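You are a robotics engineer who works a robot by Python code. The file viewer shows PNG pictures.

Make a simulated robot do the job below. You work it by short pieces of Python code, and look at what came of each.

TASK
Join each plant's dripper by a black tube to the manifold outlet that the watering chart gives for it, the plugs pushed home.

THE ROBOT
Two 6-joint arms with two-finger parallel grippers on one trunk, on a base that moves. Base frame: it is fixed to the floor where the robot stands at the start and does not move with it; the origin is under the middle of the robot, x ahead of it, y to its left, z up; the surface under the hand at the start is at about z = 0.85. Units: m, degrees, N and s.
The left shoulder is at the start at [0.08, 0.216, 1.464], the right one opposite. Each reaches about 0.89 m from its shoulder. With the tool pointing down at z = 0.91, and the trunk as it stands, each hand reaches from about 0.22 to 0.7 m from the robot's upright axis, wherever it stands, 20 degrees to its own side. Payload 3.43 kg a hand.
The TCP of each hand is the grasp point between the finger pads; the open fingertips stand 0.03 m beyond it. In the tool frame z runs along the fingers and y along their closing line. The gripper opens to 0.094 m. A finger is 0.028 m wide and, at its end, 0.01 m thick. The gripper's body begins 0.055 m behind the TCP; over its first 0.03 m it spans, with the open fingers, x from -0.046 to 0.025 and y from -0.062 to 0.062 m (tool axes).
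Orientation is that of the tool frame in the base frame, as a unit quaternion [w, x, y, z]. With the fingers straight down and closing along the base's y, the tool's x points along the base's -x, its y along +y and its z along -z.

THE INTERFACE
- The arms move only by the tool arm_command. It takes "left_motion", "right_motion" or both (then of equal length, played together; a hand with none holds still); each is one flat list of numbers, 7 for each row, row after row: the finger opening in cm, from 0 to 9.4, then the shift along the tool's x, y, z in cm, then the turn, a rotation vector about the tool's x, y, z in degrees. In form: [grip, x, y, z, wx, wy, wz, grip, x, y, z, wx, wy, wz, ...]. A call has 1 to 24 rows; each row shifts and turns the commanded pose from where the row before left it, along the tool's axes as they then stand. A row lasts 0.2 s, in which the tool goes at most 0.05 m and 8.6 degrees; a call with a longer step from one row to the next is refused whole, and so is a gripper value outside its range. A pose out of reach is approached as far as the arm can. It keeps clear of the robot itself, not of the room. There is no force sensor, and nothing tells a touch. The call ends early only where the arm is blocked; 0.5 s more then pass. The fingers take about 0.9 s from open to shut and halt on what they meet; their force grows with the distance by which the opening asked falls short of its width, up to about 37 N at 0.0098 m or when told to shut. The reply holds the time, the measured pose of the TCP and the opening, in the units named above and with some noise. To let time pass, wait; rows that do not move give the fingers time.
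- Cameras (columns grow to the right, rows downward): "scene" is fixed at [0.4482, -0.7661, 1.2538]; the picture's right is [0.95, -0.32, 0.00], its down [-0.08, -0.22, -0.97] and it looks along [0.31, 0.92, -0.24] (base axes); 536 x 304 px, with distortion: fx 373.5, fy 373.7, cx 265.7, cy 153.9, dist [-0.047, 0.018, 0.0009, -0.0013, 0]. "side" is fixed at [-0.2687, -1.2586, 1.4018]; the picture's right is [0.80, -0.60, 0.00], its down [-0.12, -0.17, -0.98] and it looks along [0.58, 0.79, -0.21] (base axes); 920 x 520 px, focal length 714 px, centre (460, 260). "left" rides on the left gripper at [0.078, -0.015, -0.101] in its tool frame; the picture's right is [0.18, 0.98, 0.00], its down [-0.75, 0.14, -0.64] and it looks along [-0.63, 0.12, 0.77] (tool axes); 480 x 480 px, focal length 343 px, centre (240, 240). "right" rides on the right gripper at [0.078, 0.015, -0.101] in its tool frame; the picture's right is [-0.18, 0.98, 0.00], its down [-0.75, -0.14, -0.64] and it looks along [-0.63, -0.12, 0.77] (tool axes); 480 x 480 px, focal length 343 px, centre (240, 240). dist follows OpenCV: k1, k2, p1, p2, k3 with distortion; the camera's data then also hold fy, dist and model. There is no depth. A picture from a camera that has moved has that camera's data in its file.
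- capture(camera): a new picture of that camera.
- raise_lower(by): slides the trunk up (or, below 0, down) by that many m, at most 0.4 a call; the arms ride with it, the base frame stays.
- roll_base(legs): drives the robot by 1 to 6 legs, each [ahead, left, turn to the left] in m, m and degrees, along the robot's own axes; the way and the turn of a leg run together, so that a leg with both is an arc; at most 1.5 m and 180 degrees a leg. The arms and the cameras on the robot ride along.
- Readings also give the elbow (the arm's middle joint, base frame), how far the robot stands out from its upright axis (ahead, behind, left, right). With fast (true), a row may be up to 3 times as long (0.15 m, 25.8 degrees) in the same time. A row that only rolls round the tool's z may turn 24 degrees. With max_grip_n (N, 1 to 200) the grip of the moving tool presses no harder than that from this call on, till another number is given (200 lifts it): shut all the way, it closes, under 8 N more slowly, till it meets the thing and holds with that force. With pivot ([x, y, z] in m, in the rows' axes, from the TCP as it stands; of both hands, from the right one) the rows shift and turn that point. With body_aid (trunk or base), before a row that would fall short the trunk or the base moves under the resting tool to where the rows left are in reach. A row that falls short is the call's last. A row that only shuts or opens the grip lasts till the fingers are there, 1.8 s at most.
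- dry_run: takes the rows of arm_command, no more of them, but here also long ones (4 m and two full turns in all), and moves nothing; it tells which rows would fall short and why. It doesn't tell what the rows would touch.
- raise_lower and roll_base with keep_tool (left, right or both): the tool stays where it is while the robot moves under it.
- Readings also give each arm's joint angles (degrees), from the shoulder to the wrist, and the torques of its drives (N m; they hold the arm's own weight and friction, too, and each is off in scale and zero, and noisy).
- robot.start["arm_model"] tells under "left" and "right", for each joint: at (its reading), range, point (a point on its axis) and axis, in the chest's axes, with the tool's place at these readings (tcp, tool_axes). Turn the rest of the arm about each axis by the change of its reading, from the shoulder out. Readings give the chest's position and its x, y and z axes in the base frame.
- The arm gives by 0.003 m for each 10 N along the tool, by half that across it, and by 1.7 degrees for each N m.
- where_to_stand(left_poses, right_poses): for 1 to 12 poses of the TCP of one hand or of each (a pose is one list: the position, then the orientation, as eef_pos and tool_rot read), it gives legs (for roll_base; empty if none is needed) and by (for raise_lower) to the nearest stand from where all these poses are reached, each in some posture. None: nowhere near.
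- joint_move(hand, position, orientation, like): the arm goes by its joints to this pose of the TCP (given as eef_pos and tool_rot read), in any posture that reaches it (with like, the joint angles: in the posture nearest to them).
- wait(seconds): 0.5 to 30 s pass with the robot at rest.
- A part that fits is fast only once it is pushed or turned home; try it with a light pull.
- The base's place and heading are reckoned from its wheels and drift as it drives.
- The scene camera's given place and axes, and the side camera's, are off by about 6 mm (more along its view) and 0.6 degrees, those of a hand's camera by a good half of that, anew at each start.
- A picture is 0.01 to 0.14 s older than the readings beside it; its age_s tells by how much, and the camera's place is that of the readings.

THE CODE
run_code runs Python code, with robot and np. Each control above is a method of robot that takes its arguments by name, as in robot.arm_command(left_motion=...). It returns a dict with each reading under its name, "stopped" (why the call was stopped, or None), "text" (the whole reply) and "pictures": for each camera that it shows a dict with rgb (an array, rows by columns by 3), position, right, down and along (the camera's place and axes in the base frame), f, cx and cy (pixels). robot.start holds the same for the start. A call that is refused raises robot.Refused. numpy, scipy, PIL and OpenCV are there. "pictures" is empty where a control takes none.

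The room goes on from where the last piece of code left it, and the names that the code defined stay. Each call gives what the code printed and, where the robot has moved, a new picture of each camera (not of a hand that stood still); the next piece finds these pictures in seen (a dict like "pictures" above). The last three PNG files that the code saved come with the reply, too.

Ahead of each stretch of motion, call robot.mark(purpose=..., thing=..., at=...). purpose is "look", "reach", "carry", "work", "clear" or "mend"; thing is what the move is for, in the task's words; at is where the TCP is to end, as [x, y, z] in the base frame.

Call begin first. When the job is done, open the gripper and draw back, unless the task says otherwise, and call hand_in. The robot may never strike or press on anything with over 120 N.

Request:
begin()

```text
The code runs in /workdir/runs/start0.
time: 0.0
left_eef_pos: [0.539, 0.3528, 0.9999]
left_tool_rot: [0.0, 0.0, 1.0, 0.0]
left_opening: 0.0941
left_joint angles: [16.6, 21.1, 0.0, 87.5, 0.0, -108.6, -16.6]
left_joint torques: [-0.34, 12.58, -1.54, 6.21, -0.15, 0.1, 0.03]
left_elbow: [0.2356, 0.2633, 1.1395]
right_eef_pos: [0.4832, -0.1424, 1.0002]
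right_tool_rot: [0.001, 0.001, 1.0, 0.0]
right_opening: 0.094
right_joint angles: [-10.2, 10.7, 0.0, 102.4, 0.0, -113.1, 10.2]
right_joint torques: [0.65, 12.66, 0.87, 7.08, -0.05, -0.03, 0.19]
right_elbow: [0.1826, -0.1979, 1.1123]
trunk travel left (down, up): [-0.795, 0.045]
robot x, y, heading: [0.0028, -0.0019, 0.1]
stands out: [0.585, 0.332, 0.414, 0.304]
chest position: [0.0001, -0.0005, 1.4632]
chest axes: [[1.0, 0.0, -0.0002], [0.0, 1.0, 0.0], [0.0002, 0.0, 1.0]]
at 0 s; pictures: scene, right, left, side
```

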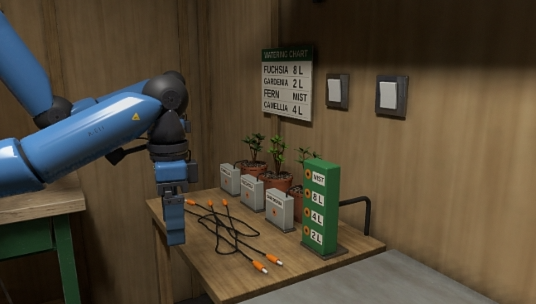

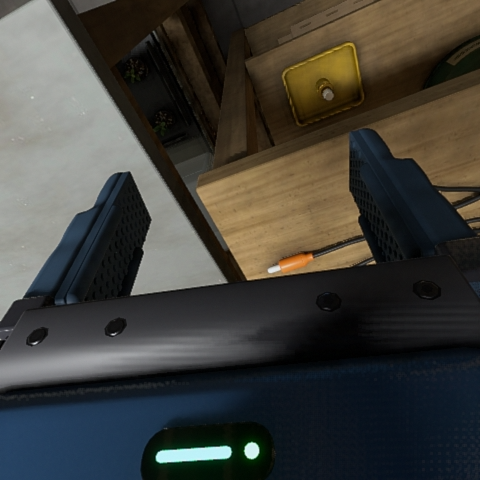

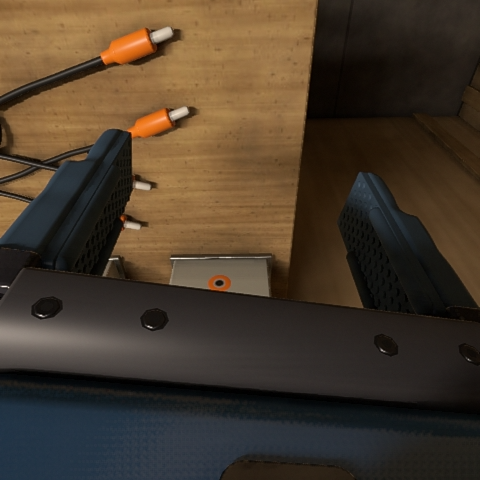

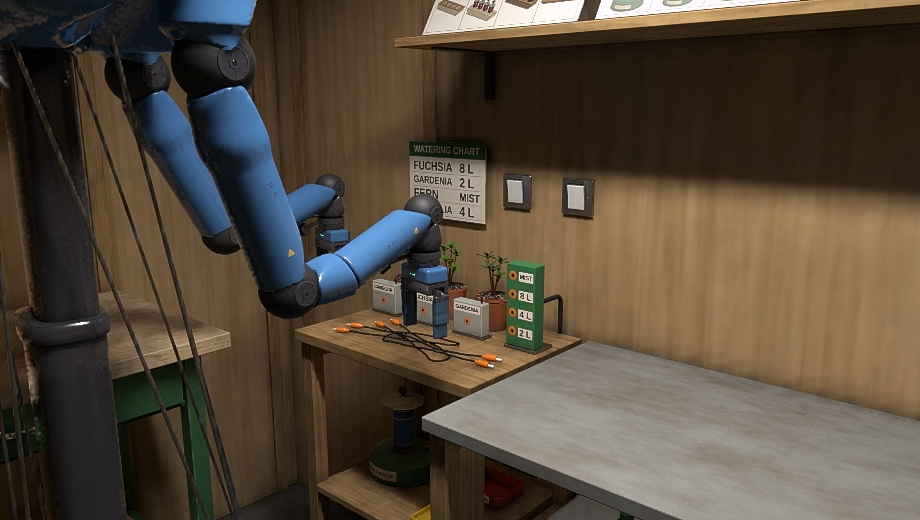

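```python
import cv2, json
from PIL import Image
print(robot.start.keys())
P=robot.start['pictures']
for k,v in P.items():
    print(k,{a:(b if a!='rgb' else b.shape) for a,b in v.items()})
print(robot.start['arm_model'])
print(robot.start['text'])
def crop(p,box,s,name):
    im=Image.fromarray(p['rgb'] if isinstance(p,dict) else p).crop(box)
    im=im.resize((int(im.width*s),int(im.height*s)),Image.BICUBIC); im.save(name)
crop(P['scene'],(140,120,390,304),5,'a.png')
crop(P['side'],(290,230,600,410),5,'b.png')
```

```text
dict_keys(['stopped', 'text', 'time', 'left_eef_pos', 'left_tool_rot', 'left_opening', 'left_joint angles', 'left_joint torques', 'left_elbow', 'right_eef_pos', 'right_tool_rot', 'right_opening', 'right_joint angles', 'right_joint torques', 'right_elbow', 'trunk travel left (down, up)', 'robot x, y, heading', 'stands out', 'chest position', 'chest axes', 'pictures', 'arm_model'])
scene {'position': array([ 0.4482, -0.7661,  1.2538]), 'right': array([ 0.9476, -0.3194,  0.    ]), 'down': array([-0.0757, -0.2246, -0.9715]), 'along': array([ 0.3103,  0.9206, -0.237 ]), 'f': 373.5, 'cx': 265.7, 'cy': 153.9, 'fy': 373.7, 'dist': array([-0.047 ,  0.018 ,  0.0009, -0.0013,  0.    ]), 'model': 'radial', 'age_s': 0.03, 'rgb': (304, 536, 3)}
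right {'position': array([ 0.4071, -0.1287,  1.1003]), 'right': array([ 0.1843,  0.9829, -0.0012]), 'down': array([ 0.7539, -0.1406,  0.6418]), 'along': array([ 0.6306, -0.1192, -0.7669]), 'f': 342.8, 'cx': 240.0, 'cy': 240.0, 'age_s': 0.035, 'rgb': (480, 480, 3)}
left {'position': array([0.4611, 0.3367, 1.1009]), 'right': array([-1.836e-01,  9.830e-01,  9.000e-04]), 'down': array([0.7535, 0.1403, 0.6422]), 'along': array([ 0.6312,  0.1186, -0.7665]), 'f': 342.8, 'cx': 240.0, 'cy': 240.0, 'age_s': 0.025, 'rgb': (480, 480, 3)}
side {'position': array([-0.2687, -1.2586,  1.4018]), 'right': array([ 0.8032, -0.5958,  0.    ]), 'down': array([-0.1245, -0.1678, -0.9779]), 'along': array([ 0.5826,  0.7854, -0.2089]), 'f': 714.3, 'cx': 460.0, 'cy': 260.0, 'age_s': 0.032, 'rgb': (520, 920, 3)}
{'left': {'at': [16.6, 21.09, 0.0, 87.51, 0.0, -108.6, -16.6], 'range': [[-107.0, 107.0], [-66.0, 124.0], [0.0, 0.0], [2.0, 147.0], [-164.0, 164.0], [-115.0, 115.0], [-172.0, 172.0]], 'point': [[0.0796, 0.2156, 0.1021], [0.0797, 0.2156, 0.0002], [0.1172, 0.2267, -0.1012], [0.2378, 0.2627, -0.3246], [0.3414, 0.2936, -0.3272], [0.5375, 0.3521, -0.2583], [0.5376, 0.3521, -0.3283]], 'axis': [[-0.0002, 0.0, 1.0], [0.2857, -0.9583, 0.0], [0.0, 0.0, 0.0], [0.2857, -0.9583, 0.0], [-0.9082, -0.2708, -0.3192], [0.2857, -0.9583, 0.0], [-0.0003, -0.0001, 1.0]], 'slides': [False, False, False, False, False, False, False], 'tcp': [0.5376, 0.3521, -0.4633], 'tool_axes': [[-1.0, 0.0, -0.0003], [0.0, 1.0, 0.0001], [0.0003, 0.0001, -1.0]]}, 'right': {'at': [-10.22, 10.74, 0.0, 102.36, 0.0, -113.1, 10.21], 'range': [[-107.0, 107.0], [-66.0, 124.0], [0.0, 0.0], [2.0, 147.0], [-164.0, 164.0], [-115.0, 115.0], [-172.0, 172.0]], 'point': [[0.0796, -0.2157, 0.1021], [0.0797, -0.2157, 0.0002], [0.0996, -0.2121, -0.1066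], [0.182, -0.1972, -0.3489], [0.2883, -0.1781, -0.3431], [0.4837, -0.1429, -0.2583], [0.4838, -0.1429, -0.3283]], 'axis': [[0.0002, 0.0, -1.0], [0.1774, -0.9841, 0.0], [0.0, 0.0, 0.0], [0.1774, -0.9841, 0.0], [0.9051, 0.1631, 0.3926], [0.1773, -0.9841, 0.0001], [0.0003, 0.0, -1.0]], 'slides': [False, False, False, False, False, False, False], 'tcp': [0.4838, -0.1429, -0.4633], 'tool_axes': [[-1.0, 0.0, -0.0003], [0.0, 1.0, 0.0], [0.0003, 0.0, -1.0]]}}
time: 0.0
left_eef_pos: [0.539, 0.3528, 0.9999]
left_tool_rot: [0.0, 0.0, 1.0, 0.0]
left_opening: 0.0941
left_joint angles: [16.6, 21.1, 0.0, 87.5, 0.0, -108.6, -16.6]
left_joint torques: [-0.34, 12.58, -1.54, 6.21, -0.15, 0.1, 0.03]
left_elbow: [0.2356, 0.2633, 1.1395]
right_eef_pos: [0.4832, -0.1424, 1.0002]
right_tool_rot: [0.001, 0.001, 1.0, 0.0]
right_opening: 0.094
right_joint angles: [-10.2, 10.7, 0.0, 102.4, 0.0, -113.1, 10.2]
right_joint torques: [0.65, 12.66, 0.87, 7.08, -0.05, -0.03, 0.19]
right_elbow: [0.1826, -0.1979, 1.1123]
trunk travel left (down, up): [-0.795, 0.045]
robot x, y, heading: [0.0028, -0.0019, 0.1]
stands out: [0.585, 0.332, 0.414, 0.304]
chest position: [0.0001, -0.0005, 1.4632]
chest axes: [[1.0, 0.0, -0.0002], [0.0, 1.0, 0.0], [0.0002, 0.0, 1.0]]
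at 0 s; pictures: a.png, b.png
```

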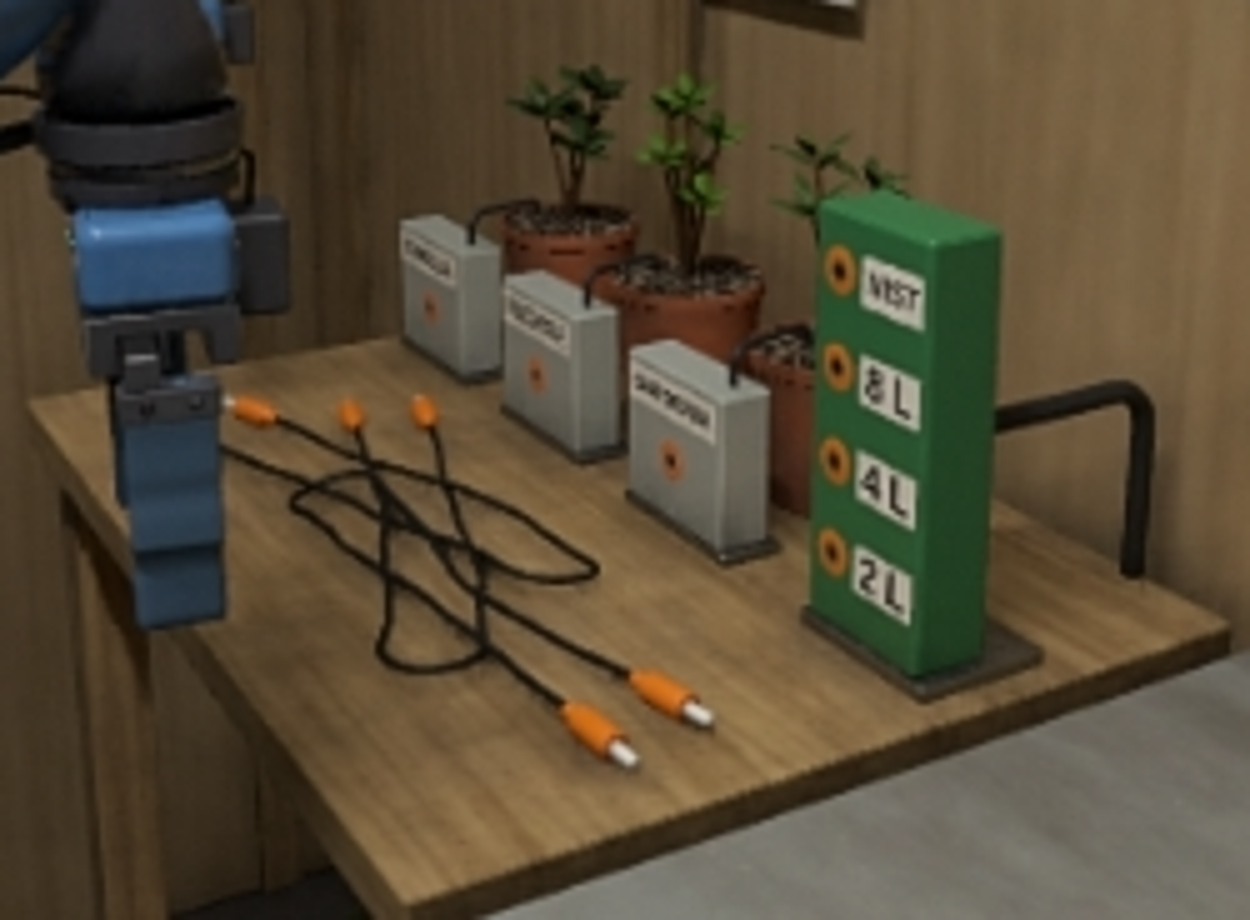

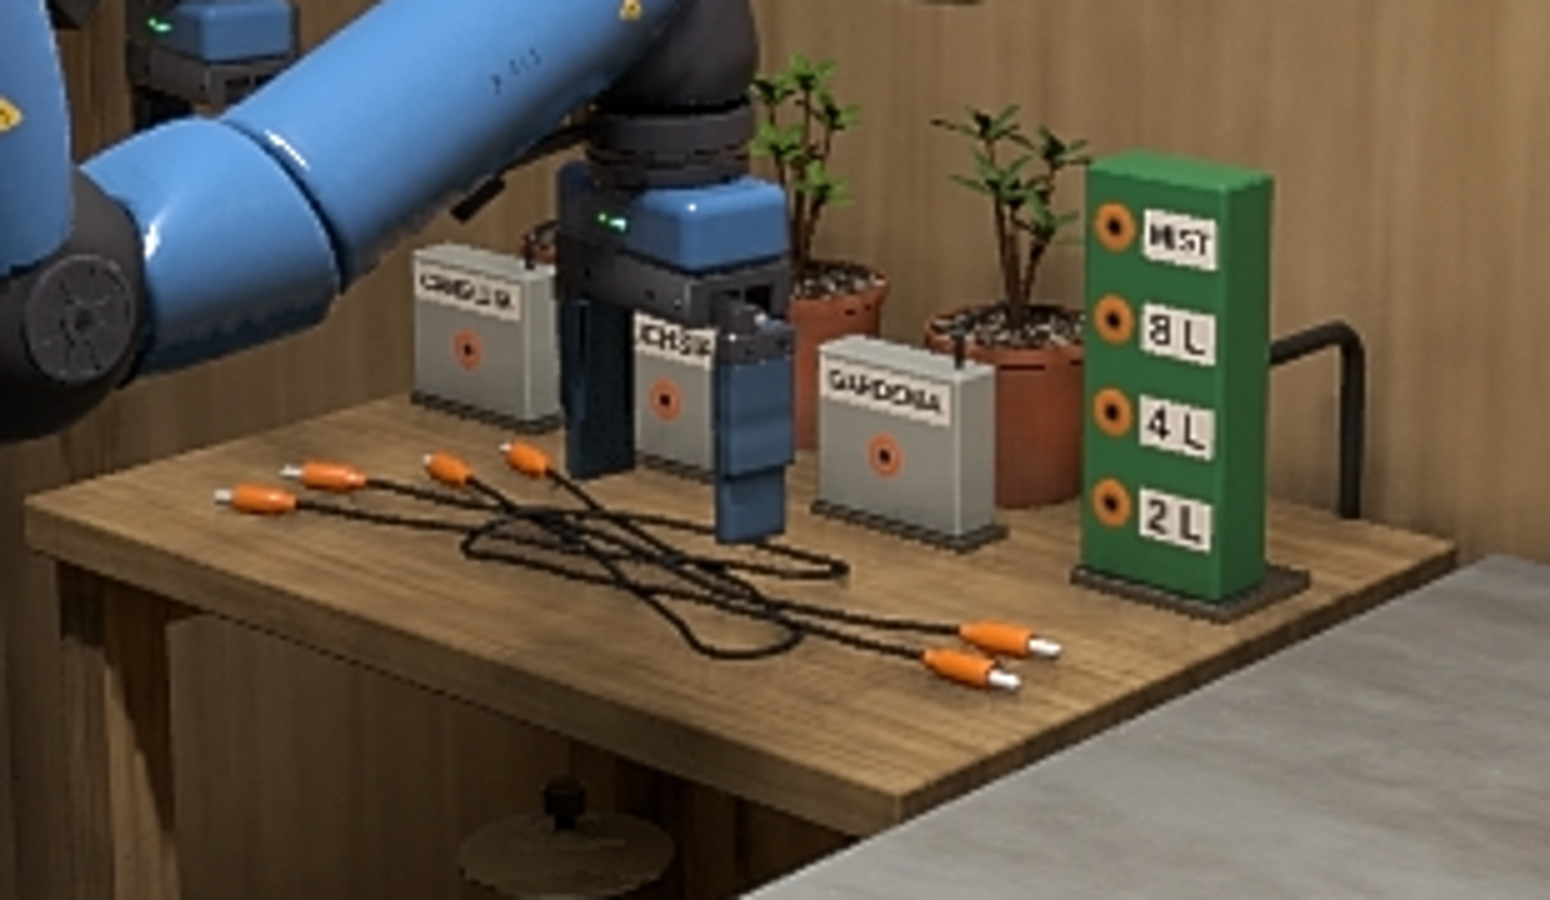

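```python
from scipy.spatial.transform import Rotation as Rot
def cap(c):
    r=robot.capture(camera=c); return r['pictures'][c]
def avg(c,n=8):
    ps=[cap(c) for i in range(n)]
    p=dict(ps[-1]); p['rgb']=np.clip(np.mean([q['rgb'].astype(float) for q in ps],0)+.5,0,255).astype(np.uint8); return p
def Kmat(p): return np.array([[p['f'],0,p['cx']],[0,p.get('fy',p['f']),p['cy']],[0,0,1.]])
def Rc(p):
    R=np.array([p['right'],p['down'],p['along']],float)
    u,s,vt=np.linalg.svd(R); return u@vt
def ray(p,uv):
    d=p.get('dist',None)
    n=cv2.undistortPoints(np.array([[uv]],float),Kmat(p),None if d is None else np.array(d,float))[0,0]
    v=Rc(p).T@np.array([n[0],n[1],1]); return v/np.linalg.norm(v)
def proj(p,X):
    X=np.atleast_2d(np.array(X,float)); c=(X-p['position'])@Rc(p).T
    d=p.get('dist',None)
    uv,_=cv2.projectPoints(c.reshape(-1,1,3),np.zeros(3),np.zeros(3),Kmat(p),None if d is None else np.array(d,float))
    return uv[:,0]
def onz(p,uv,z):
    r=ray(p,uv); return p['position']+r*(z-p['position'][2])/r[2]
def tri(*obs):
    A=np.zeros((3,3));b=np.zeros(3)
    for p,uv in obs:
        r=ray(p,uv);M=np.eye(3)-np.outer(r,r);A+=M;b+=M@p['position']
    X=np.linalg.solve(A,b)
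    return X,[np.round(proj(p,X)[0]-uv,1) for p,uv in obs]
A0={c:avg(c,10) for c in ['scene','side','left','right']}
print(robot.capture(camera='scene')['text'])
def top(p,z,x0,x1,y0,y1,res=0.0005):
    xs=np.arange(x1,x0,-res); ys=np.arange(y1,y0,-res)
    X,Y=np.meshgrid(xs,ys,indexing='ij')
    uv=proj(p,np.stack([X.ravel(),Y.ravel(),np.full(X.size,z)],1)).reshape(*X.shape,2).astype(np.float32)
    return cv2.remap(p['rgb'],uv[...,0],uv[...,1],cv2.INTER_CUBIC)
crop(A0['scene'],(175,190,295,280),11,'a.png')
crop(A0['side'],(325,310,515,375),8,'b.png')
crop(A0['left'],(0,0,320,320),3,'c.png')
```

```text
taken
at 0 s; pictures: a.png, b.png, c.png
```

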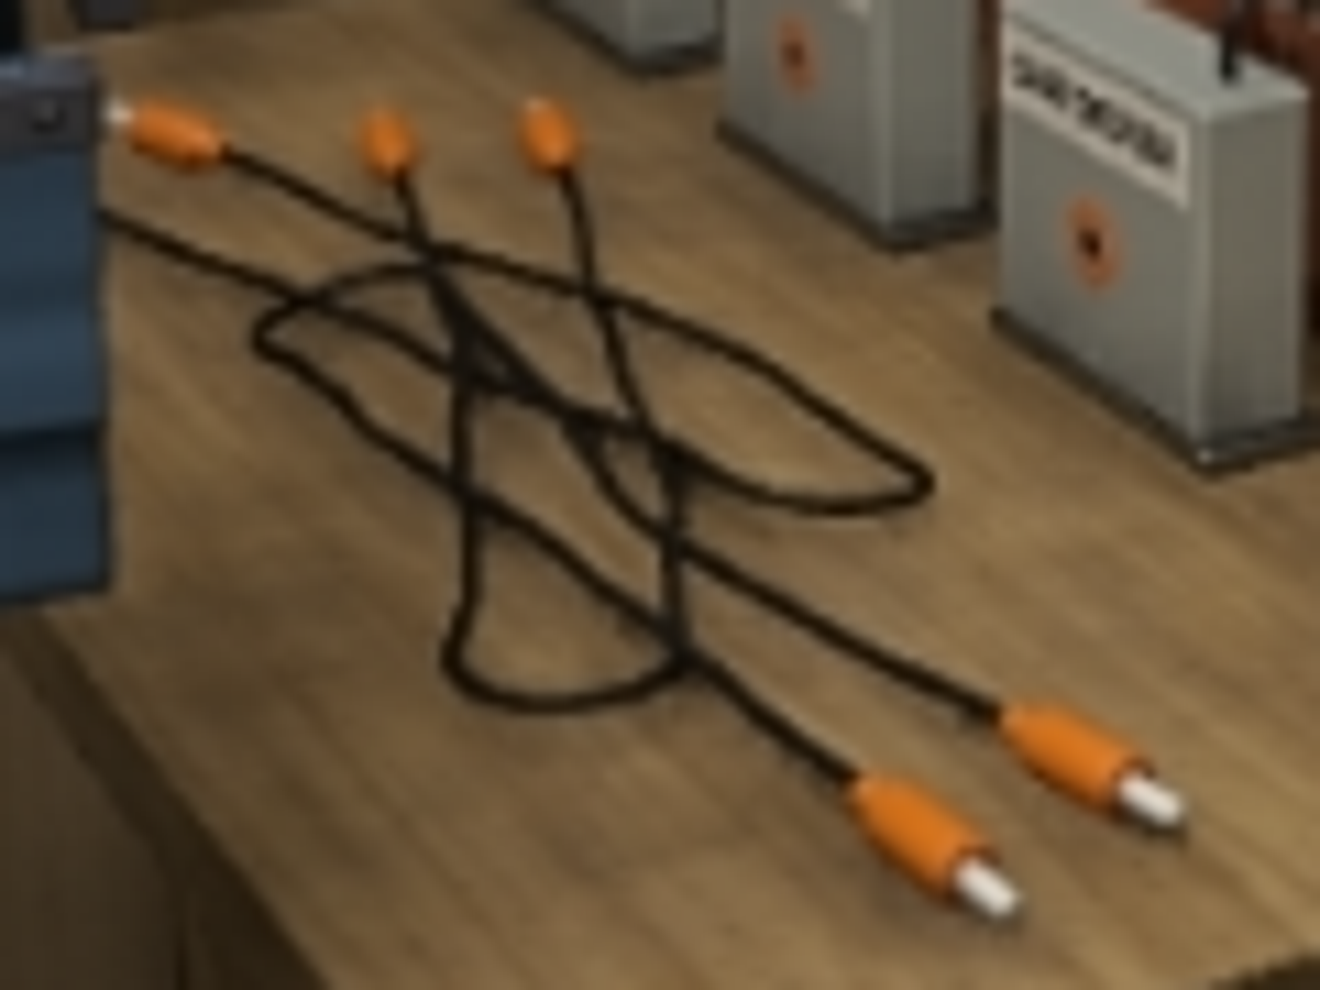

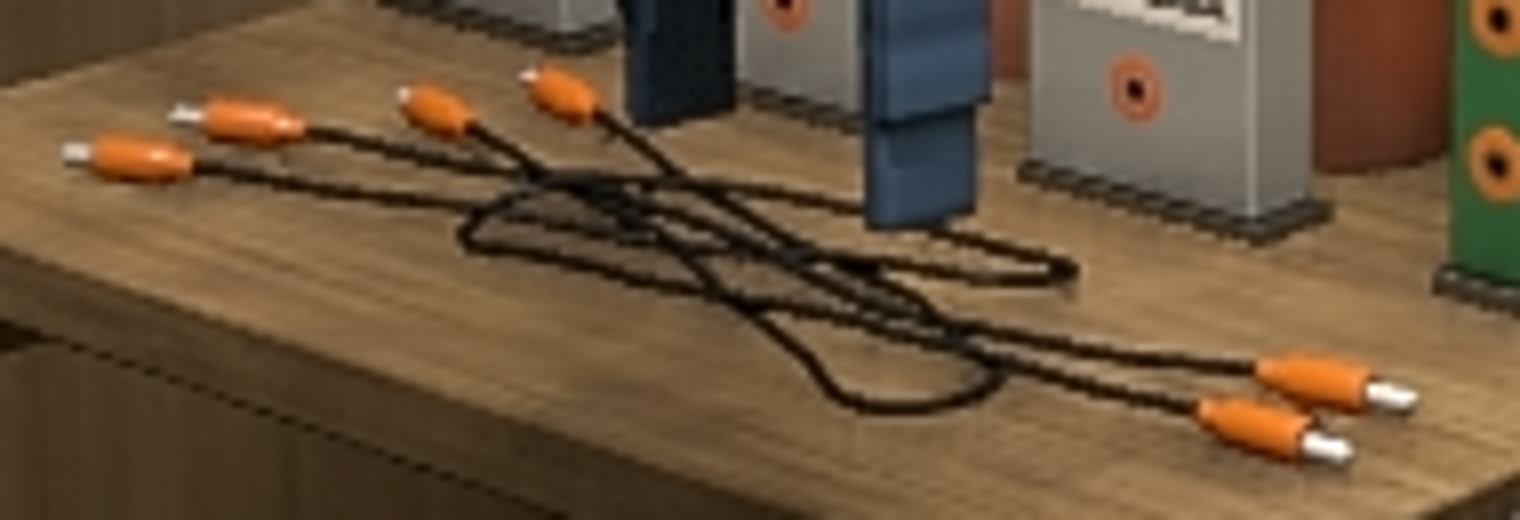

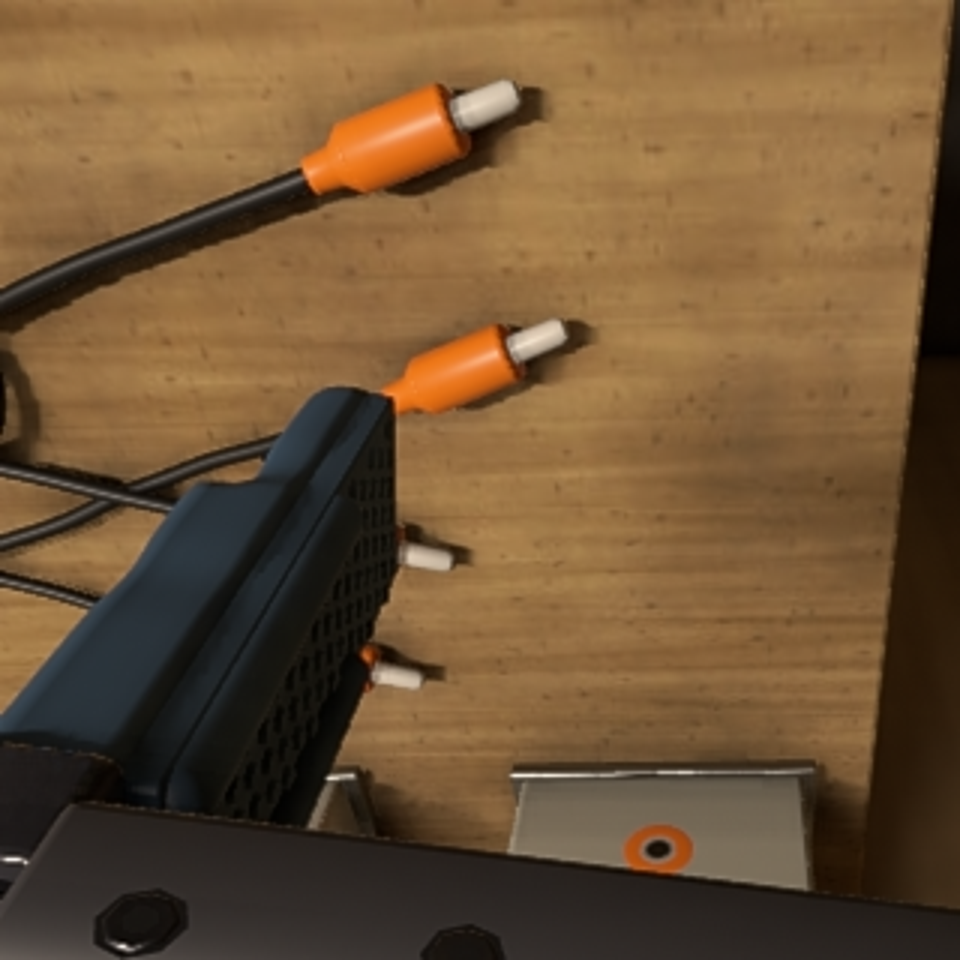

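```python
S,D,L,Rr=A0['scene'],A0['side'],A0['left'],A0['right']
def blobs(p,lo=5,mina=6):
    rgb=p['rgb'].astype(float);r,g,b=rgb[...,0],rgb[...,1],rgb[...,2]
    m=((r>130)&(g<0.62*r)&(b<0.42*r)&(g>0.3*r)).astype(np.uint8)
    n,lab,st,ce=cv2.connectedComponentsWithStats(m)
    return [(np.round(ce[i],1).tolist(),st[i].tolist()) for i in range(1,n) if st[i,4]>=mina]
for k in A0: print(k,*blobs(A0[k]),sep='\n')
def sc(u,v): return np.array([140+u/5-.5,120+v/5-.5])
def sd(u,v): return np.array([290+u/5-.5,230+v/5-.5])
pts={'mist':((839,270),(1113,227)),'8':((837,366),(1113,320)),'4':((835,460),(1112,412)),'2':((832,551),(1111,503)),
'gard':((671,461),(884,456)),'fuch':((536,373),(665,400)),'cam':((431,308),(467,350)),
'tabNL':((28,401),(24,500)),'tabNR':((410,906),(903,797)),'tabFR':((1229,622),(1455,541)),
'tipE':((636,761),(1018,683)),'tipF':((712,721),(1060,650))}
for k,(a,b) in pts.items():
    X,e=tri((S,sc(*a)),(D,sd(*b))); print(k,X.round(4),e)
print(tri((S,sc(431,308)),(D,sd(467,350)),(L,np.array([219,283.]))))
Image.fromarray(np.vstack([top(S,0.855,0.42,0.85,-0.15,0.5,0.0006),top(D,0.855,0.42,0.85,-0.15,0.5,0.0006)])).save('a.png')
```

```text
scene
([190.5, 201.3], [187, 199, 8, 5, 24])
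([209.9, 202.4], [208, 201, 5, 4, 17])
([224.4, 201.7], [222, 200, 5, 5, 19])
([271.7, 257.8], [266, 255, 12, 8, 52])
([257.9, 264.7], [253, 261, 11, 9, 58])
side
([513.0, 277.2], [512, 276, 3, 3, 6])
([512.0, 291.4], [510, 290, 5, 3, 8])
([511.0, 310.0], [510, 309, 4, 4, 9])
([513.4, 313.9], [512, 312, 3, 4, 7])
([395.4, 321.0], [391, 318, 9, 7, 34])
([379.5, 323.0], [376, 321, 8, 5, 30])
([355.6, 324.2], [351, 322, 12, 5, 44])
([342.2, 329.0], [337, 327, 12, 5, 46])
([511.5, 328.0], [510, 327, 4, 3, 8])
([489.3, 357.0], [483, 355, 13, 6, 53])
([481.9, 362.4], [475, 360, 13, 7, 60])
left
([126.8, 47.7], [100, 28, 53, 37, 1060])
([149.6, 124.4], [127, 108, 45, 31, 756])
([122.0, 218.0], [121, 217, 3, 3, 9])
([219.1, 282.5], [208, 275, 23, 16, 204])
right
([295.9, 259.8], [279, 254, 34, 15, 192])
mist [ 0.7939 -0.0315  1.0162] [array([-0.3, -1.9]), array([0.4, 1.8])]
8 [ 0.7917 -0.0359  0.9725] [array([-0.5, -2. ]), array([0.7, 1.9])]
4 [ 0.7901 -0.0389  0.9286] [array([-0.7, -2.1]), array([0.9, 2. ])]
2 [ 0.7878 -0.0425  0.8855] [array([-0.9, -2.2]), array([1.1, 2. ])]
gard [0.7606 0.0993 0.8783] [array([-0.6, -2. ]), array([0.8, 2. ])]
fuch [0.7307 0.252  0.8777] [array([-0.3, -1.5]), array([0.5, 1.7])]
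cam [0.7017 0.4071 0.8749] [array([-0.2, -1.6]), array([0.4, 1.9])]
tabNL [0.4407 0.4146 0.8363] [array([-0.2, -1.4]), array([0.4, 1.7])]
tabNR [ 0.5595 -0.1805  0.8408] [array([-1. , -2.3]), array([1.2, 1.8])]
tabFR [ 0.9689 -0.0942  0.8447] [array([-1.8, -2.3]), array([1.9, 2. ])]
tipE [ 0.6636 -0.1268  0.8495] [array([-1.1, -2.4]), array([1.3, 2. ])]
tipF [ 0.7036 -0.1077  0.85  ] [array([-1.1, -2.4]), array([1.4, 2.1])]
(array([0.68573204, 0.36269575, 0.889265  ]), [array([-2.2, -1.5]), array([3.6, 1.2]), array([ 3.3, -1.7])])
at 0 s; pictures: a.png
```

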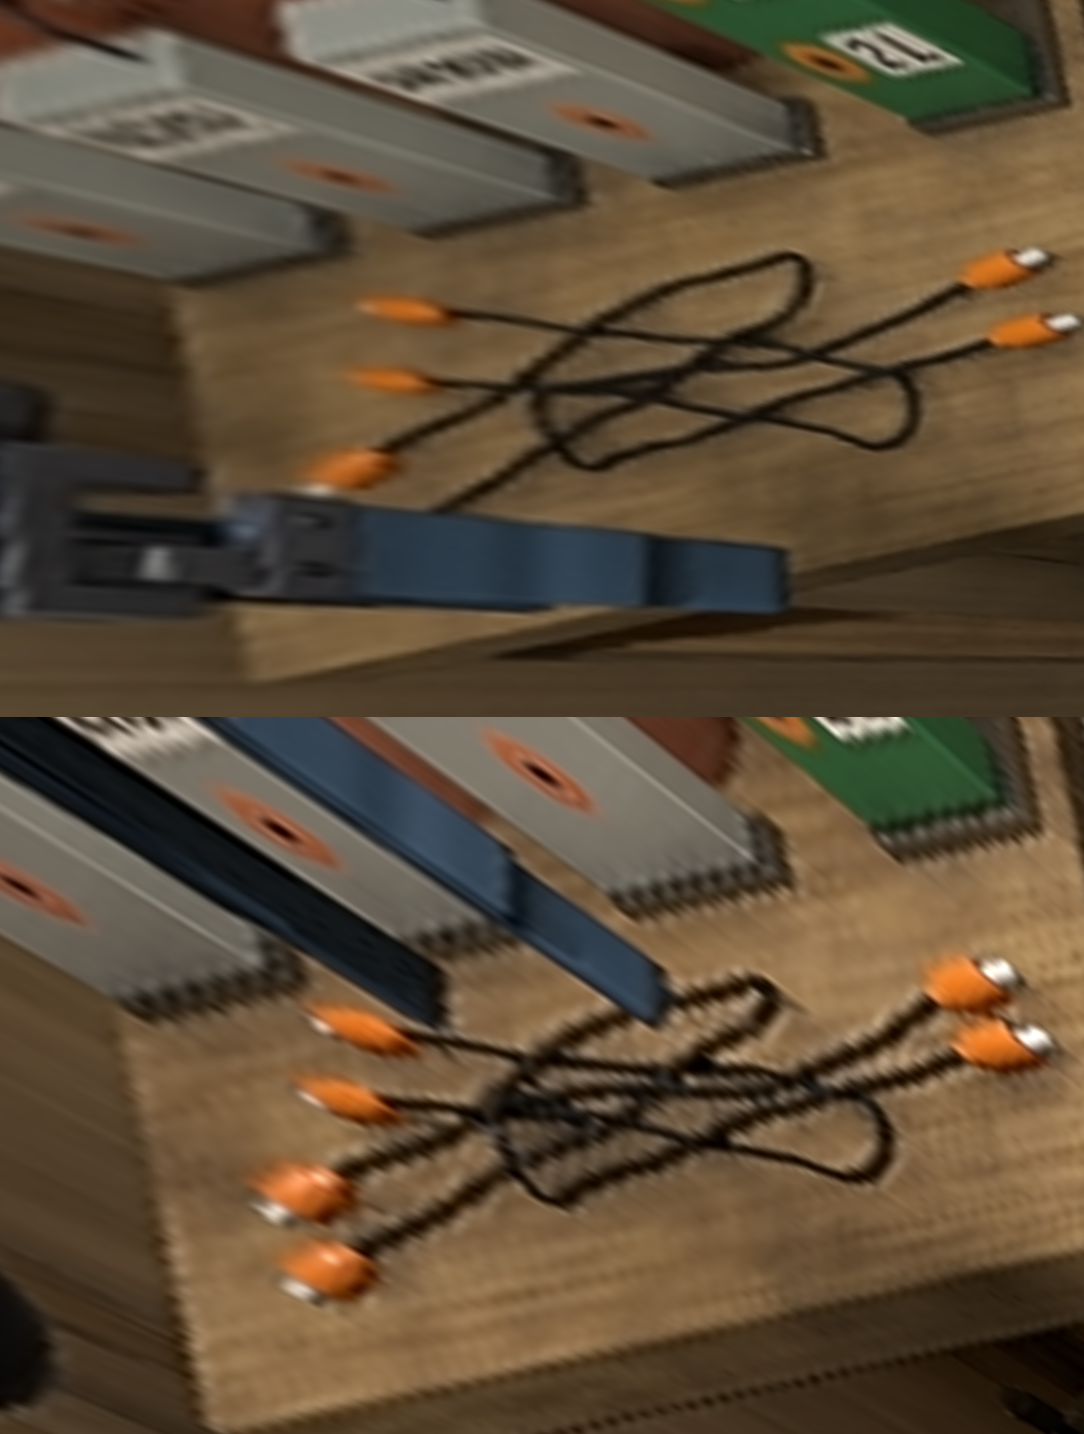

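```python
from scipy.optimize import least_squares
AM=robot.start['arm_model']
def fk(h,q,chest=np.array([0,0,1.4632]),full=False):
    m=AM[h];R=np.eye(3);t=np.zeros(3);pts=[]
    for i in range(7):
        a=np.array(m['axis'][i],float);p=np.array(m['point'][i]);pts.append(R@p+t+chest)
        if np.linalg.norm(a)<.5: continue
        Ri=Rot.from_rotvec(a/np.linalg.norm(a)*np.radians(q[i]-m['at'][i])).as_matrix()
        t=t+R@(p-Ri@p);R=R@Ri
    o=(R@np.array(m['tcp'])+t+chest,R@np.array(m['tool_axes']).T)
    return o+(pts,) if full else o
IDX=[0,1,3,4,5,6]
def ik(h,p,R,q0,chest=np.array([0,0,1.4632])):
    rg=np.array(AM[h]['range'])[IDX]
    def f(x):
        q=np.zeros(7);q[IDX]=x;pp,RR=fk(h,q,chest)
        return np.r_[(pp-p)*1000,np.degrees(Rot.from_matrix(RR@R.T).as_rotvec())*3]
    s=least_squares(f,np.clip(np.array(q0,float)[IDX],rg[:,0]+.01,rg[:,1]-.01),bounds=(rg[:,0],rg[:,1]),max_nfev=60)
    q=np.zeros(7);q[IDX]=s.x;return q,np.linalg.norm(s.fun)
def ori(head,tilt):
    return Rot.from_euler('z',head,degrees=True).as_matrix()@Rot.from_euler('y',-tilt,degrees=True).as_matrix()@np.diag([-1.,1,-1])
print(ori(0,30))
def lc(u,v): return np.array([u/3-.5,v/3-.5])
for n,a,b in [('A',(310,178),(518,94)),('B',(392,398),(565,330)),('C',(400,552),(453,560)),('D',(372,674),(423,680))]:
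    p,q=onz(L,lc(*a),0.859),onz(L,lc(*b),0.859);print(n,p.round(4),q.round(4),np.linalg.norm(q-p).round(4),np.degrees(np.arctan2(*(q-p)[[1,0]])).round(1))
a,b=onz(L,lc(512,775),.855),onz(L,lc(815,769),.855);print('cam base',a,b,np.degrees(np.arctan2(*(b-a)[[1,0]]))-90)
a,b=onz(L,lc(953,0),.85),onz(L,lc(862,890),.85);print('left edge',a,b,np.degrees(np.arctan2(*(b-a)[[1,0]])))
print('rt corner',onz(Rr,(197,177),.85),onz(Rr,(478,80),.85),onz(Rr,(268,271),.859),onz(Rr,(314,255),.859))
print('A diam',np.linalg.norm(onz(L,lc(385,103),.859)-onz(L,lc(415,172),.859)),'pin',np.linalg.norm(onz(L,lc(478,90),.859)-onz(L,lc(492,122),.859)))
crop(Rr,(180,60,480,300),4,'a.png')
```

```text
[[-0.8660254  0.         0.5      ]
 [ 0.         1.         0.       ]
 [-0.5        0.        -0.8660254]]
A [0.5281 0.2604 0.859 ] [0.5045 0.303  0.859 ] 0.0487 119.0
B [0.5742 0.2767 0.859 ] [0.5502 0.3165 0.859 ] 0.0465 121.1
C [0.6176 0.278  0.859 ] [0.6175 0.2921 0.859 ] 0.0141 90.4
D [0.6612 0.2693 0.859 ] [0.6607 0.2841 0.859 ] 0.0148 91.9
cam base [0.6984661  0.31176438 0.855     ] [0.67781226 0.40827321 0.855     ] 12.07964212722132
left edge [0.47371315 0.38649055 0.85      ] [0.73796552 0.44138939 0.85      ] 11.736338204347467
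rt corner [ 0.53977534 -0.18999357  0.85      ] [0.5024804 0.0187719 0.85     ] [ 0.65006458 -0.14627079  0.859     ] [ 0.63675061 -0.10035132  0.859     ]
A diam 0.013211643562585874 pin 0.006031356346026876
at 0 s; pictures: a.png
```

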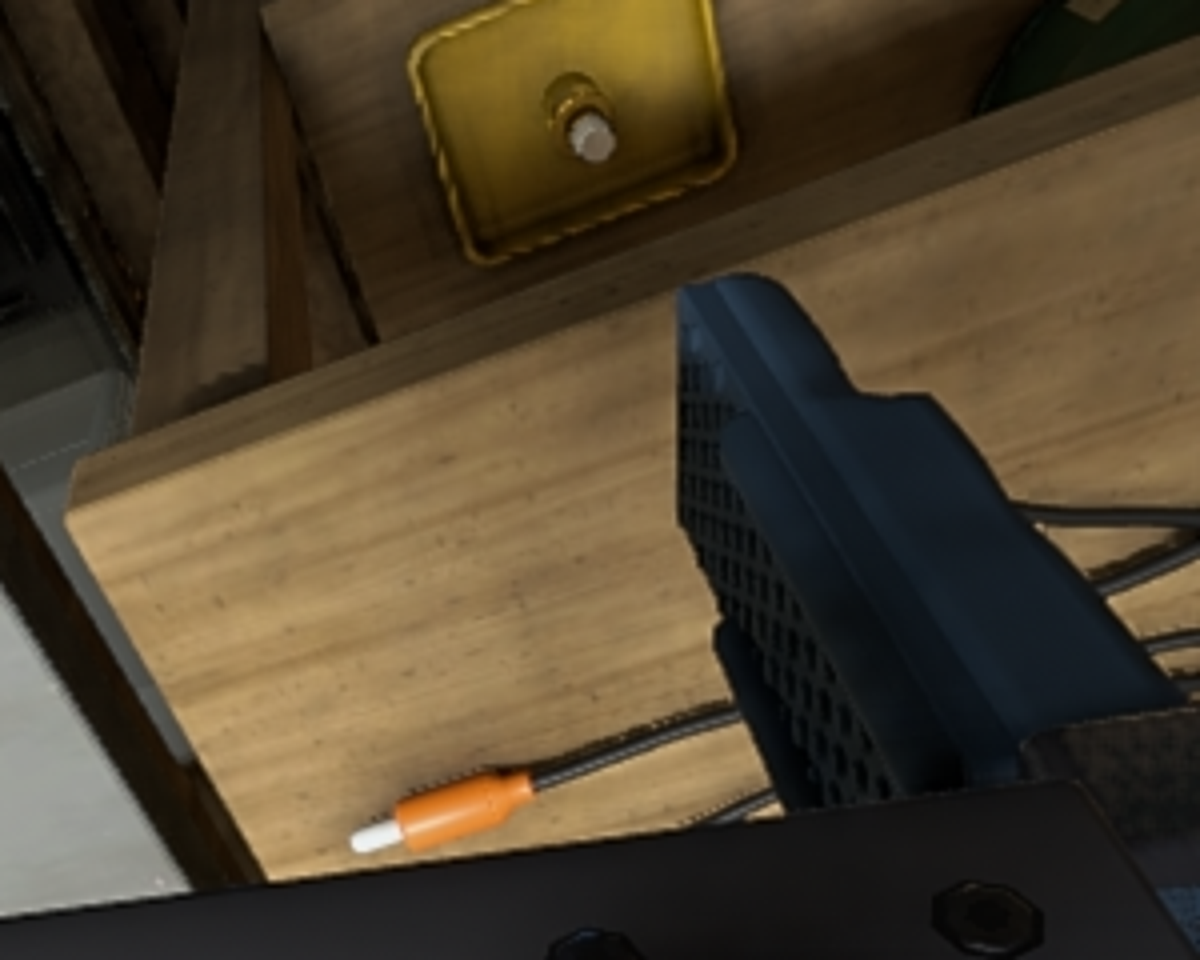

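```python
def adj(p,x):
    q=dict(p);R=Rc(p)@Rot.from_rotvec(np.radians(x[:3])).as_matrix().T
    q['right'],q['down'],q['along']=R;q['position']=p['position']+x[3:6]*.001;return q
def s2(u,v): return np.array([175+u/11-.5,190+v/11-.5])
def d2(u,v): return np.array([325+u/8-.5,310+v/8-.5])
def r2(u,v): return np.array([180+u/4-.5,60+v/4-.5])
OB={k:{'S':sc(*a),'D':sd(*b)} for k,(a,b) in pts.items()}
OB['cam']['L']=lc(657,849)
OB['tabNR']['R']=r2(67,513)
OB['tipE']={'S':s2(1008,903),'D':d2(1347,452),'R':r2(352,843)}
OB['backE']={'S':s2(858,787),'D':d2(1200,410),'R':r2(533,783)}
OB['backF']={'S':s2(1003,716),'D':d2(1260,370)}
OB['tipF']={'S':s2(1175,812),'D':d2(1412,400)}
OB['tipA']={'D':d2(66,152),'L':lc(518,94)}
OB['backA']={'D':d2(193,165),'L':lc(307,179)}
OB['tipB']={'S':s2(108,113),'D':d2(172,113),'L':lc(565,330)}
OB['tipC']={'D':d2(400,95),'L':lc(453,560)}
OB['tipD']={'D':d2(523,75),'L':lc(423,680),'S':s2(535,104)}
C0={'S':S,'D':D,'L':L,'R':Rr};names=list(OB)
X0=np.array([tri(*[(C0[c],uv) for c,uv in OB[n].items()])[0] for n in names])
def res(x):
    cs={c:adj(C0[c],x[6*i:6*i+6]) for i,c in enumerate('SDLR')};X=x[24:].reshape(-1,3);r=[]
    for i,c in enumerate('SDLR'):
        s=1 if c in 'SD' else .55
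        r+=list(x[6*i:6*i+3]/(.45*s))+list(x[6*i+3:6*i+6]/(5*s))
    for j,n in enumerate(names):
        for c,uv in OB[n].items(): r+=list((proj(cs[c],X[j])[0]-uv)/(.4 if c in 'SD' else .8))
        if n[:3] in('tip','bac'): r.append((X[j,2]-.858)/.002)
        if n[:3]=='tab': r.append((X[j,2]-.85)/.002)
    i0=names.index('2')
    for n in ['4','8','mist']: r+=list((X[names.index(n),:2]-X[i0,:2])/.001)
    return np.array(r)
so=least_squares(res,np.r_[np.zeros(24),X0.ravel()])
print(so.x[:24].reshape(4,6).round(2),np.sqrt(np.mean(so.fun**2)))
W={n:so.x[24:].reshape(-1,3)[j] for j,n in enumerate(names)}
for n in W: print(n,W[n].round(4))
ADJ={'scene':so.x[:6],'side':so.x[6:12]}
S1,D1=adj(S,ADJ['scene']),adj(D,ADJ['side'])
HD=11.8;nn=np.array([np.cos(np.radians(HD)),np.sin(np.radians(HD)),0])
def tcp_for(front,head,tilt=30,f=0.029,d=0.025):
    return np.array(front)-f*np.array([np.cos(np.radians(head)),np.sin(np.radians(head)),0])+[0,0,d]
poses={'A':([.511,.291,.858],119),'B':([.557,.305,.858],121),'C':([.6175,.278,.858],90),'D':([.661,.27,.858],92),'E':([.648,-.133,.858],-73),'F':([.686,-.115,.858],-65)}
for n in ['2','4','8','gard','fuch','cam']: poses[n]=(W[n],HD)
for dx,dz in [(0,0),(0,-.1),(0,-.18),(0.08,0),(0.08,-.08)]:
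  print('dx,dz',dx,dz)
  for h in ['left','right']:
    out=[]
    for n,(p,hd) in poses.items():
        q0=np.array(AM[h]['at']);q0[6]+=(-hd if True else 0)
        q,e=ik(h,tcp_for(p,hd),ori(hd,30),q0,np.array([dx,0,1.4632+dz]))
        out.append(f"{n}:{'ok' if e<1 else 'X%d'%e}(e{q[3]:.0f},w{q[5]:.0f},r{q[6]:.0f})")
    print(' ',h,' '.join(out))
```

```text
[[ 0.3   0.13  0.12 -2.46 -2.89 -0.69]
 [ 0.01  0.3  -0.39  1.14  1.77  0.47]
 [-0.01  0.02  0.02 -0.81  0.04 -0.48]
 [-0.02 -0.08  0.08  1.21  0.3   1.57]] 0.3067834478569106
mist [ 0.7739 -0.0672  1.0252]
8 [ 0.774  -0.0674  0.9817]
4 [ 0.7741 -0.0674  0.938 ]
2 [ 0.774  -0.0673  0.8945]
gard [0.7458 0.0678 0.8893]
fuch [0.7157 0.2138 0.8901]
cam [0.686  0.3597 0.8895]
tabNL [0.4352 0.378  0.8495]
tabNR [ 0.554  -0.1943  0.8472]
tabFR [ 0.9558 -0.1122  0.8505]
tipE [ 0.6534 -0.1461  0.8582]
tipF [ 0.6933 -0.1254  0.8578]
backE [ 0.6392 -0.1007  0.8597]
backF [ 0.6742 -0.0823  0.8585]
tipA [0.5039 0.3028 0.8575]
backA [0.5271 0.2602 0.8595]
tipB [0.5493 0.3165 0.858 ]
tipC [0.6178 0.2917 0.8571]
tipD [0.6604 0.2841 0.8579]
dx,dz 0 0
  left A:X130(e2,w-74,r-172) B:X129(e2,w-68,r-172) C:ok(e31,w-76,r107) D:X149(e2,w-40,r-172) E:X14(e12,w-43,r-69) F:X24(e12,w-38,r-62) 2:X47(e12,w-36,r54) 4:X29(e12,w-42,r53) 8:X14(e12,w-49,r52) gard:ok(e30,w-48,r40) fuch:ok(e59,w-56,r18) cam:ok(e64,w-57,r-2)
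  right A:X47(e12,w-51,r-95) B:X78(e12,w-47,r-97) C:X63(e12,w-38,r-72) D:X88(e12,w-37,r-75) E:X9(e12,w-65,r109) F:X23(e12,w-59,r102) 2:ok(e12,w-34,r1) 4:ok(e41,w-53,r0) 8:ok(e53,w-62,r0) gard:X15(e12,w-33,r21) fuch:X53(e12,w-31,r38) cam:X113(e12,w-29,r48)
dx,dz 0 -0.1
  left A:X161(e2,w-92,r-172) B:X154(e2,w-86,r-172) C:ok(e62,w-97,r94) D:X180(e2,w-60,r-172) E:ok(e49,w-70,r-55) F:ok(e41,w-64,r-50) 2:X10(e12,w-50,r51) 4:ok(e20,w-60,r48) 8:ok(e36,w-71,r43) gard:ok(e60,w-70,r32) fuch:ok(e78,w-75,r15) cam:ok(e82,w-75,r-2)
  right A:X11(e12,w-66,r-92) B:X42(e12,w-61,r-94) C:X23(e12,w-51,r-69) D:X48(e12,w-49,r-72) E:ok(e51,w-92,r94) F:ok(e39,w-83,r90) 2:ok(e55,w-65,r0) 4:ok(e63,w-72,r0) 8:ok(e68,w-79,r0) gard:ok(e46,w-61,r16) fuch:X14(e12,w-45,r35) cam:X73(e12,w-38,r46)
dx,dz 0 -0.18
  left A:X184(e2,w-105,r-172) B:X175(e2,w-99,r-172) C:ok(e75,w-109,r87) D:X205(e2,w-74,r-172) E:ok(e64,w-83,r-49) F:ok(e58,w-79,r-44) 2:ok(e35,w-70,r44) 4:ok(e43,w-77,r41) 8:ok(e47,w-83,r39) gard:ok(e71,w-83,r28) fuch:ok(e88,w-87,r13) cam:ok(e92,w-88,r-2)
  right A:ok(e36,w-85,r-82) B:X21(e12,w-71,r-91) C:X1(e12,w-62,r-66) D:X25(e12,w-59,r-70) E:ok(e66,w-104,r87) F:ok(e57,w-97,r82) 2:ok(e67,w-78,r0) 4:ok(e71,w-84,r0) 8:ok(e74,w-90,r0) gard:ok(e60,w-75,r14) fuch:ok(e31,w-64,r30) cam:X51(e12,w-46,r44)
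dx,dz 0.08 0
  left A:X137(e2,w-82,r-172) B:X132(e2,w-77,r-172) C:ok(e65,w-89,r101) D:X151(e2,w-56,r-172) E:ok(e52,w-60,r-56) F:ok(e46,w-55,r-51) 2:ok(e20,w-49,r59) 4:ok(e43,w-63,r51) 8:ok(e54,w-72,r47) gard:ok(e65,w-63,r37) fuch:ok(e81,w-64,r17) cam:ok(e84,w-63,r-5)
  right A:X10(e12,w-56,r-93) B:X39(e12,w-52,r-95) C:X20(e12,w-42,r-70) D:X42(e12,w-41,r-74) E:ok(e54,w-85,r102) F:ok(e45,w-78,r97) 2:ok(e62,w-57,r3) 4:ok(e71,w-65,r2) 8:ok(e79,w-73,r2) gard:ok(e53,w-54,r22) fuch:X8(e12,w-39,r46) cam:X73(e12,w-34,r55)
dx,dz 0.08 -0.08
  left A:X168(e2,w-96,r-172) B:X159(e2,w-92,r-172) C:ok(e81,w-102,r93) D:X180(e2,w-71,r-172) E:ok(e71,w-75,r-49) F:ok(e67,w-71,r-44) 2:ok(e52,w-70,r48) 4:ok(e60,w-78,r45) 8:ok(e67,w-84,r42) gard:ok(e80,w-77,r33) fuch:ok(e94,w-78,r15) cam:ok(e97,w-77,r-5)
  right A:ok(e46,w-78,r-80) B:X9(e12,w-64,r-92) C:ok(e38,w-64,r-60) D:X9(e12,w-53,r-71) E:ok(e73,w-99,r94) F:ok(e66,w-93,r88) 2:ok(e78,w-72,r2) 4:ok(e84,w-79,r2) 8:ok(e89,w-86,r2) gard:ok(e70,w-70,r18) fuch:ok(e46,w-63,r36) cam:X41(e12,w-43,r53)
at 0 s; pictures: none, as the robot has not moved
```

```python
def seed(h,hd):
    q0=np.array(AM[h]['at'],float);q0[6]=hd-10;q0[5]=-85;return q0
for dz in [-.12,-.16,-.2]:
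  for up in [0,.06]:
    out=[];ch=np.array([0,0,1.4632+dz])
    for n,(p,hd) in poses.items():
        q,e=ik('left',tcp_for(p,hd)+[0,0,up],ori(hd,30),seed('left',hd),ch)
        el=fk('left',q,ch,True)[2][3]
        out.append(f"{n}:{'ok' if e<1 else 'X%d'%e}(e{q[3]:.0f},w{q[5]:.0f},r{q[6]:.0f},z{el[2]:.2f})")
    print(dz,up,' '.join(out))
print('grey corner',onz(D1,(423,419),.85),onz(D1,(586,341),.85),onz(D1,(640,519),.85),onz(Rr,(237,281),.85),onz(Rr,(50,0),.85))
print('left table',onz(D1,(230,334),.85),onz(S1,(86,197),.85),tri((D1,np.array([230,334.])),(S1,np.array([86,197.]))))
def onface(p,uv,off=0):
    r=ray(p,uv);return p['position']+r*((W['2']-p['position'])@nn+off)/(r@nn)
vv=np.array([-nn[1],nn[0],0])
def T(p): p=np.array(p)-[*W['2'][:2],0];return np.array([p@nn,p@vv,p[2]]).round(4)
for n,uv in [('gardTL',(821,346)),('gardTR',(962,376)),('manTL',(1088,165)),('manTR',(1232,187)),('camTL',(414,251)),('camTR',(527,272))]:
    print(n,T(onface(D1,sd(*uv))))
for n in W: print(n,T(W[n]))
crop(S,(130,90,230,260),6,'a.png');crop(D,(380,185,470,345),6,'b.png')
```

```text
-0.12 0 A:X9(e80,w-115,r114,z1.02) B:ok(e65,w-112,r116,z1.06) C:ok(e66,w-100,r92,z1.05) D:ok(e46,w-94,r99,z1.10) E:ok(e54,w-74,r-53,z1.08) F:ok(e46,w-68,r-48,z1.10) 2:X4(e12,w-53,r51,z1.21) 4:ok(e30,w-66,r45,z1.19) 8:ok(e40,w-75,r42,z1.18) gard:ok(e63,w-74,r31,z1.07) fuch:ok(e81,w-78,r15,z1.03) cam:ok(e85,w-79,r-2,z1.03)
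-0.12 0.06 A:X40(e92,w-115,r108,z1.02) B:X24(e75,w-115,r111,z1.05) C:ok(e75,w-109,r87,z1.06) D:ok(e58,w-104,r93,z1.10) E:ok(e64,w-83,r-49,z1.09) F:ok(e58,w-79,r-44,z1.10) 2:ok(e35,w-70,r44,z1.18) 4:ok(e43,w-77,r41,z1.18) 8:ok(e47,w-83,r39,z1.19) gard:ok(e71,w-83,r28,z1.08) fuch:ok(e88,w-87,r13,z1.04) cam:ok(e92,w-88,r-2,z1.04)
-0.16 0 A:X30(e88,w-115,r110,z0.98) B:X13(e71,w-115,r113,z1.02) C:ok(e72,w-106,r89,z1.02) D:ok(e54,w-101,r95,z1.06) E:ok(e61,w-80,r-50,z1.04) F:ok(e55,w-75,r-45,z1.06) 2:ok(e29,w-65,r46,z1.15) 4:ok(e39,w-74,r42,z1.14) 8:ok(e46,w-81,r40,z1.14) gard:ok(e69,w-80,r29,z1.04) fuch:ok(e86,w-84,r14,z1.00) cam:ok(e90,w-85,r-2,z0.99)
-0.16 0.06 A:X58(e98,w-115,r104,z0.97) B:X44(e82,w-115,r107,z1.01) C:ok(e79,w-114,r84,z1.03) D:ok(e63,w-109,r90,z1.07) E:ok(e69,w-89,r-47,z1.05) F:ok(e64,w-85,r-42,z1.06) 2:ok(e42,w-77,r41,z1.14) 4:ok(e47,w-83,r39,z1.15) 8:ok(e50,w-88,r37,z1.16) gard:ok(e75,w-89,r27,z1.05) fuch:ok(e91,w-93,r13,z1.01) cam:ok(e95,w-94,r-2,z1.00)
-0.2 0 A:X49(e95,w-115,r106,z0.94) B:X35(e78,w-115,r109,z0.97) C:ok(e77,w-112,r85,z0.98) D:ok(e61,w-106,r91,z1.02) E:ok(e67,w-86,r-48,z1.01) F:ok(e61,w-82,r-43,z1.02) 2:ok(e39,w-74,r42,z1.10) 4:ok(e45,w-80,r40,z1.10) 8:ok(e49,w-86,r38,z1.12) gard:ok(e73,w-86,r27,z1.01) fuch:ok(e89,w-90,r13,z0.97) cam:ok(e94,w-91,r-2,z0.96)
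-0.2 0.06 A:X74(e104,w-115,r100,z0.94) B:X62(e88,w-115,r103,z0.97) C:X14(e84,w-115,r80,z0.99) D:ok(e67,w-114,r86,z1.03) E:ok(e73,w-94,r-44,z1.02) F:ok(e68,w-90,r-40,z1.03) 2:ok(e47,w-82,r39,z1.11) 4:ok(e50,w-88,r37,z1.12) 8:ok(e51,w-92,r36,z1.14) gard:ok(e78,w-94,r25,z1.02) fuch:ok(e94,w-99,r12,z0.99) cam:ok(e98,w-100,r-2,z0.98)
grey corner [ 0.3969519  -0.25902734  0.85      ] [ 0.94987131 -0.13601831  0.85      ] [ 0.45365051 -0.7025056   0.85      ] [ 0.66793457 -0.18114762  0.85      ] [ 0.40723224 -0.24515101  0.85      ]
left table [0.29241489 0.43987374 0.85      ] [0.25676332 0.46230501 0.85      ] (array([0.2702035 , 0.37371617, 0.87526737]), [array([-0.3, -1.5]), array([0.1, 1.2])])
gardTL [0.     0.1788 0.9377]
gardTR [0.     0.089  0.9389]
manTL [0.     0.0151 1.052 ]
manTR [ 0.     -0.0647  1.0534]
camTL [0.     0.4759 0.9385]
camTR [0.     0.387  0.9412]
mist [-1.0000e-04  1.0000e-04  1.0252e+00]
8 [ 0.     -0.      0.9817]
4 [ 1.00e-04 -1.00e-04  9.38e-01]
2 [0.     0.     0.8945]
gard [0.     0.138  0.8893]
fuch [4.000e-04 2.871e-01 8.901e-01]
cam [0.0012 0.436  0.8895]
tabNL [-0.2406  0.5052  0.8495]
tabNR [-0.2413 -0.0793  0.8472]
tabFR [ 0.1688 -0.0811  0.8505]
tipE [-0.1342 -0.0525  0.8582]
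tipF [-0.0908 -0.0404  0.8578]
backE [-0.1387 -0.0051  0.8597]
backF [-0.1007  0.0057  0.8585]
tipA [-0.1887  0.4175  0.8575]
backA [-0.1747  0.3711  0.8595]
tipB [-0.1415  0.4217  0.858 ]
tipC [-0.0795  0.3834  0.8571]
tipD [-0.0394  0.3672  0.8579]
at 0 s; pictures: a.png, b.png
```

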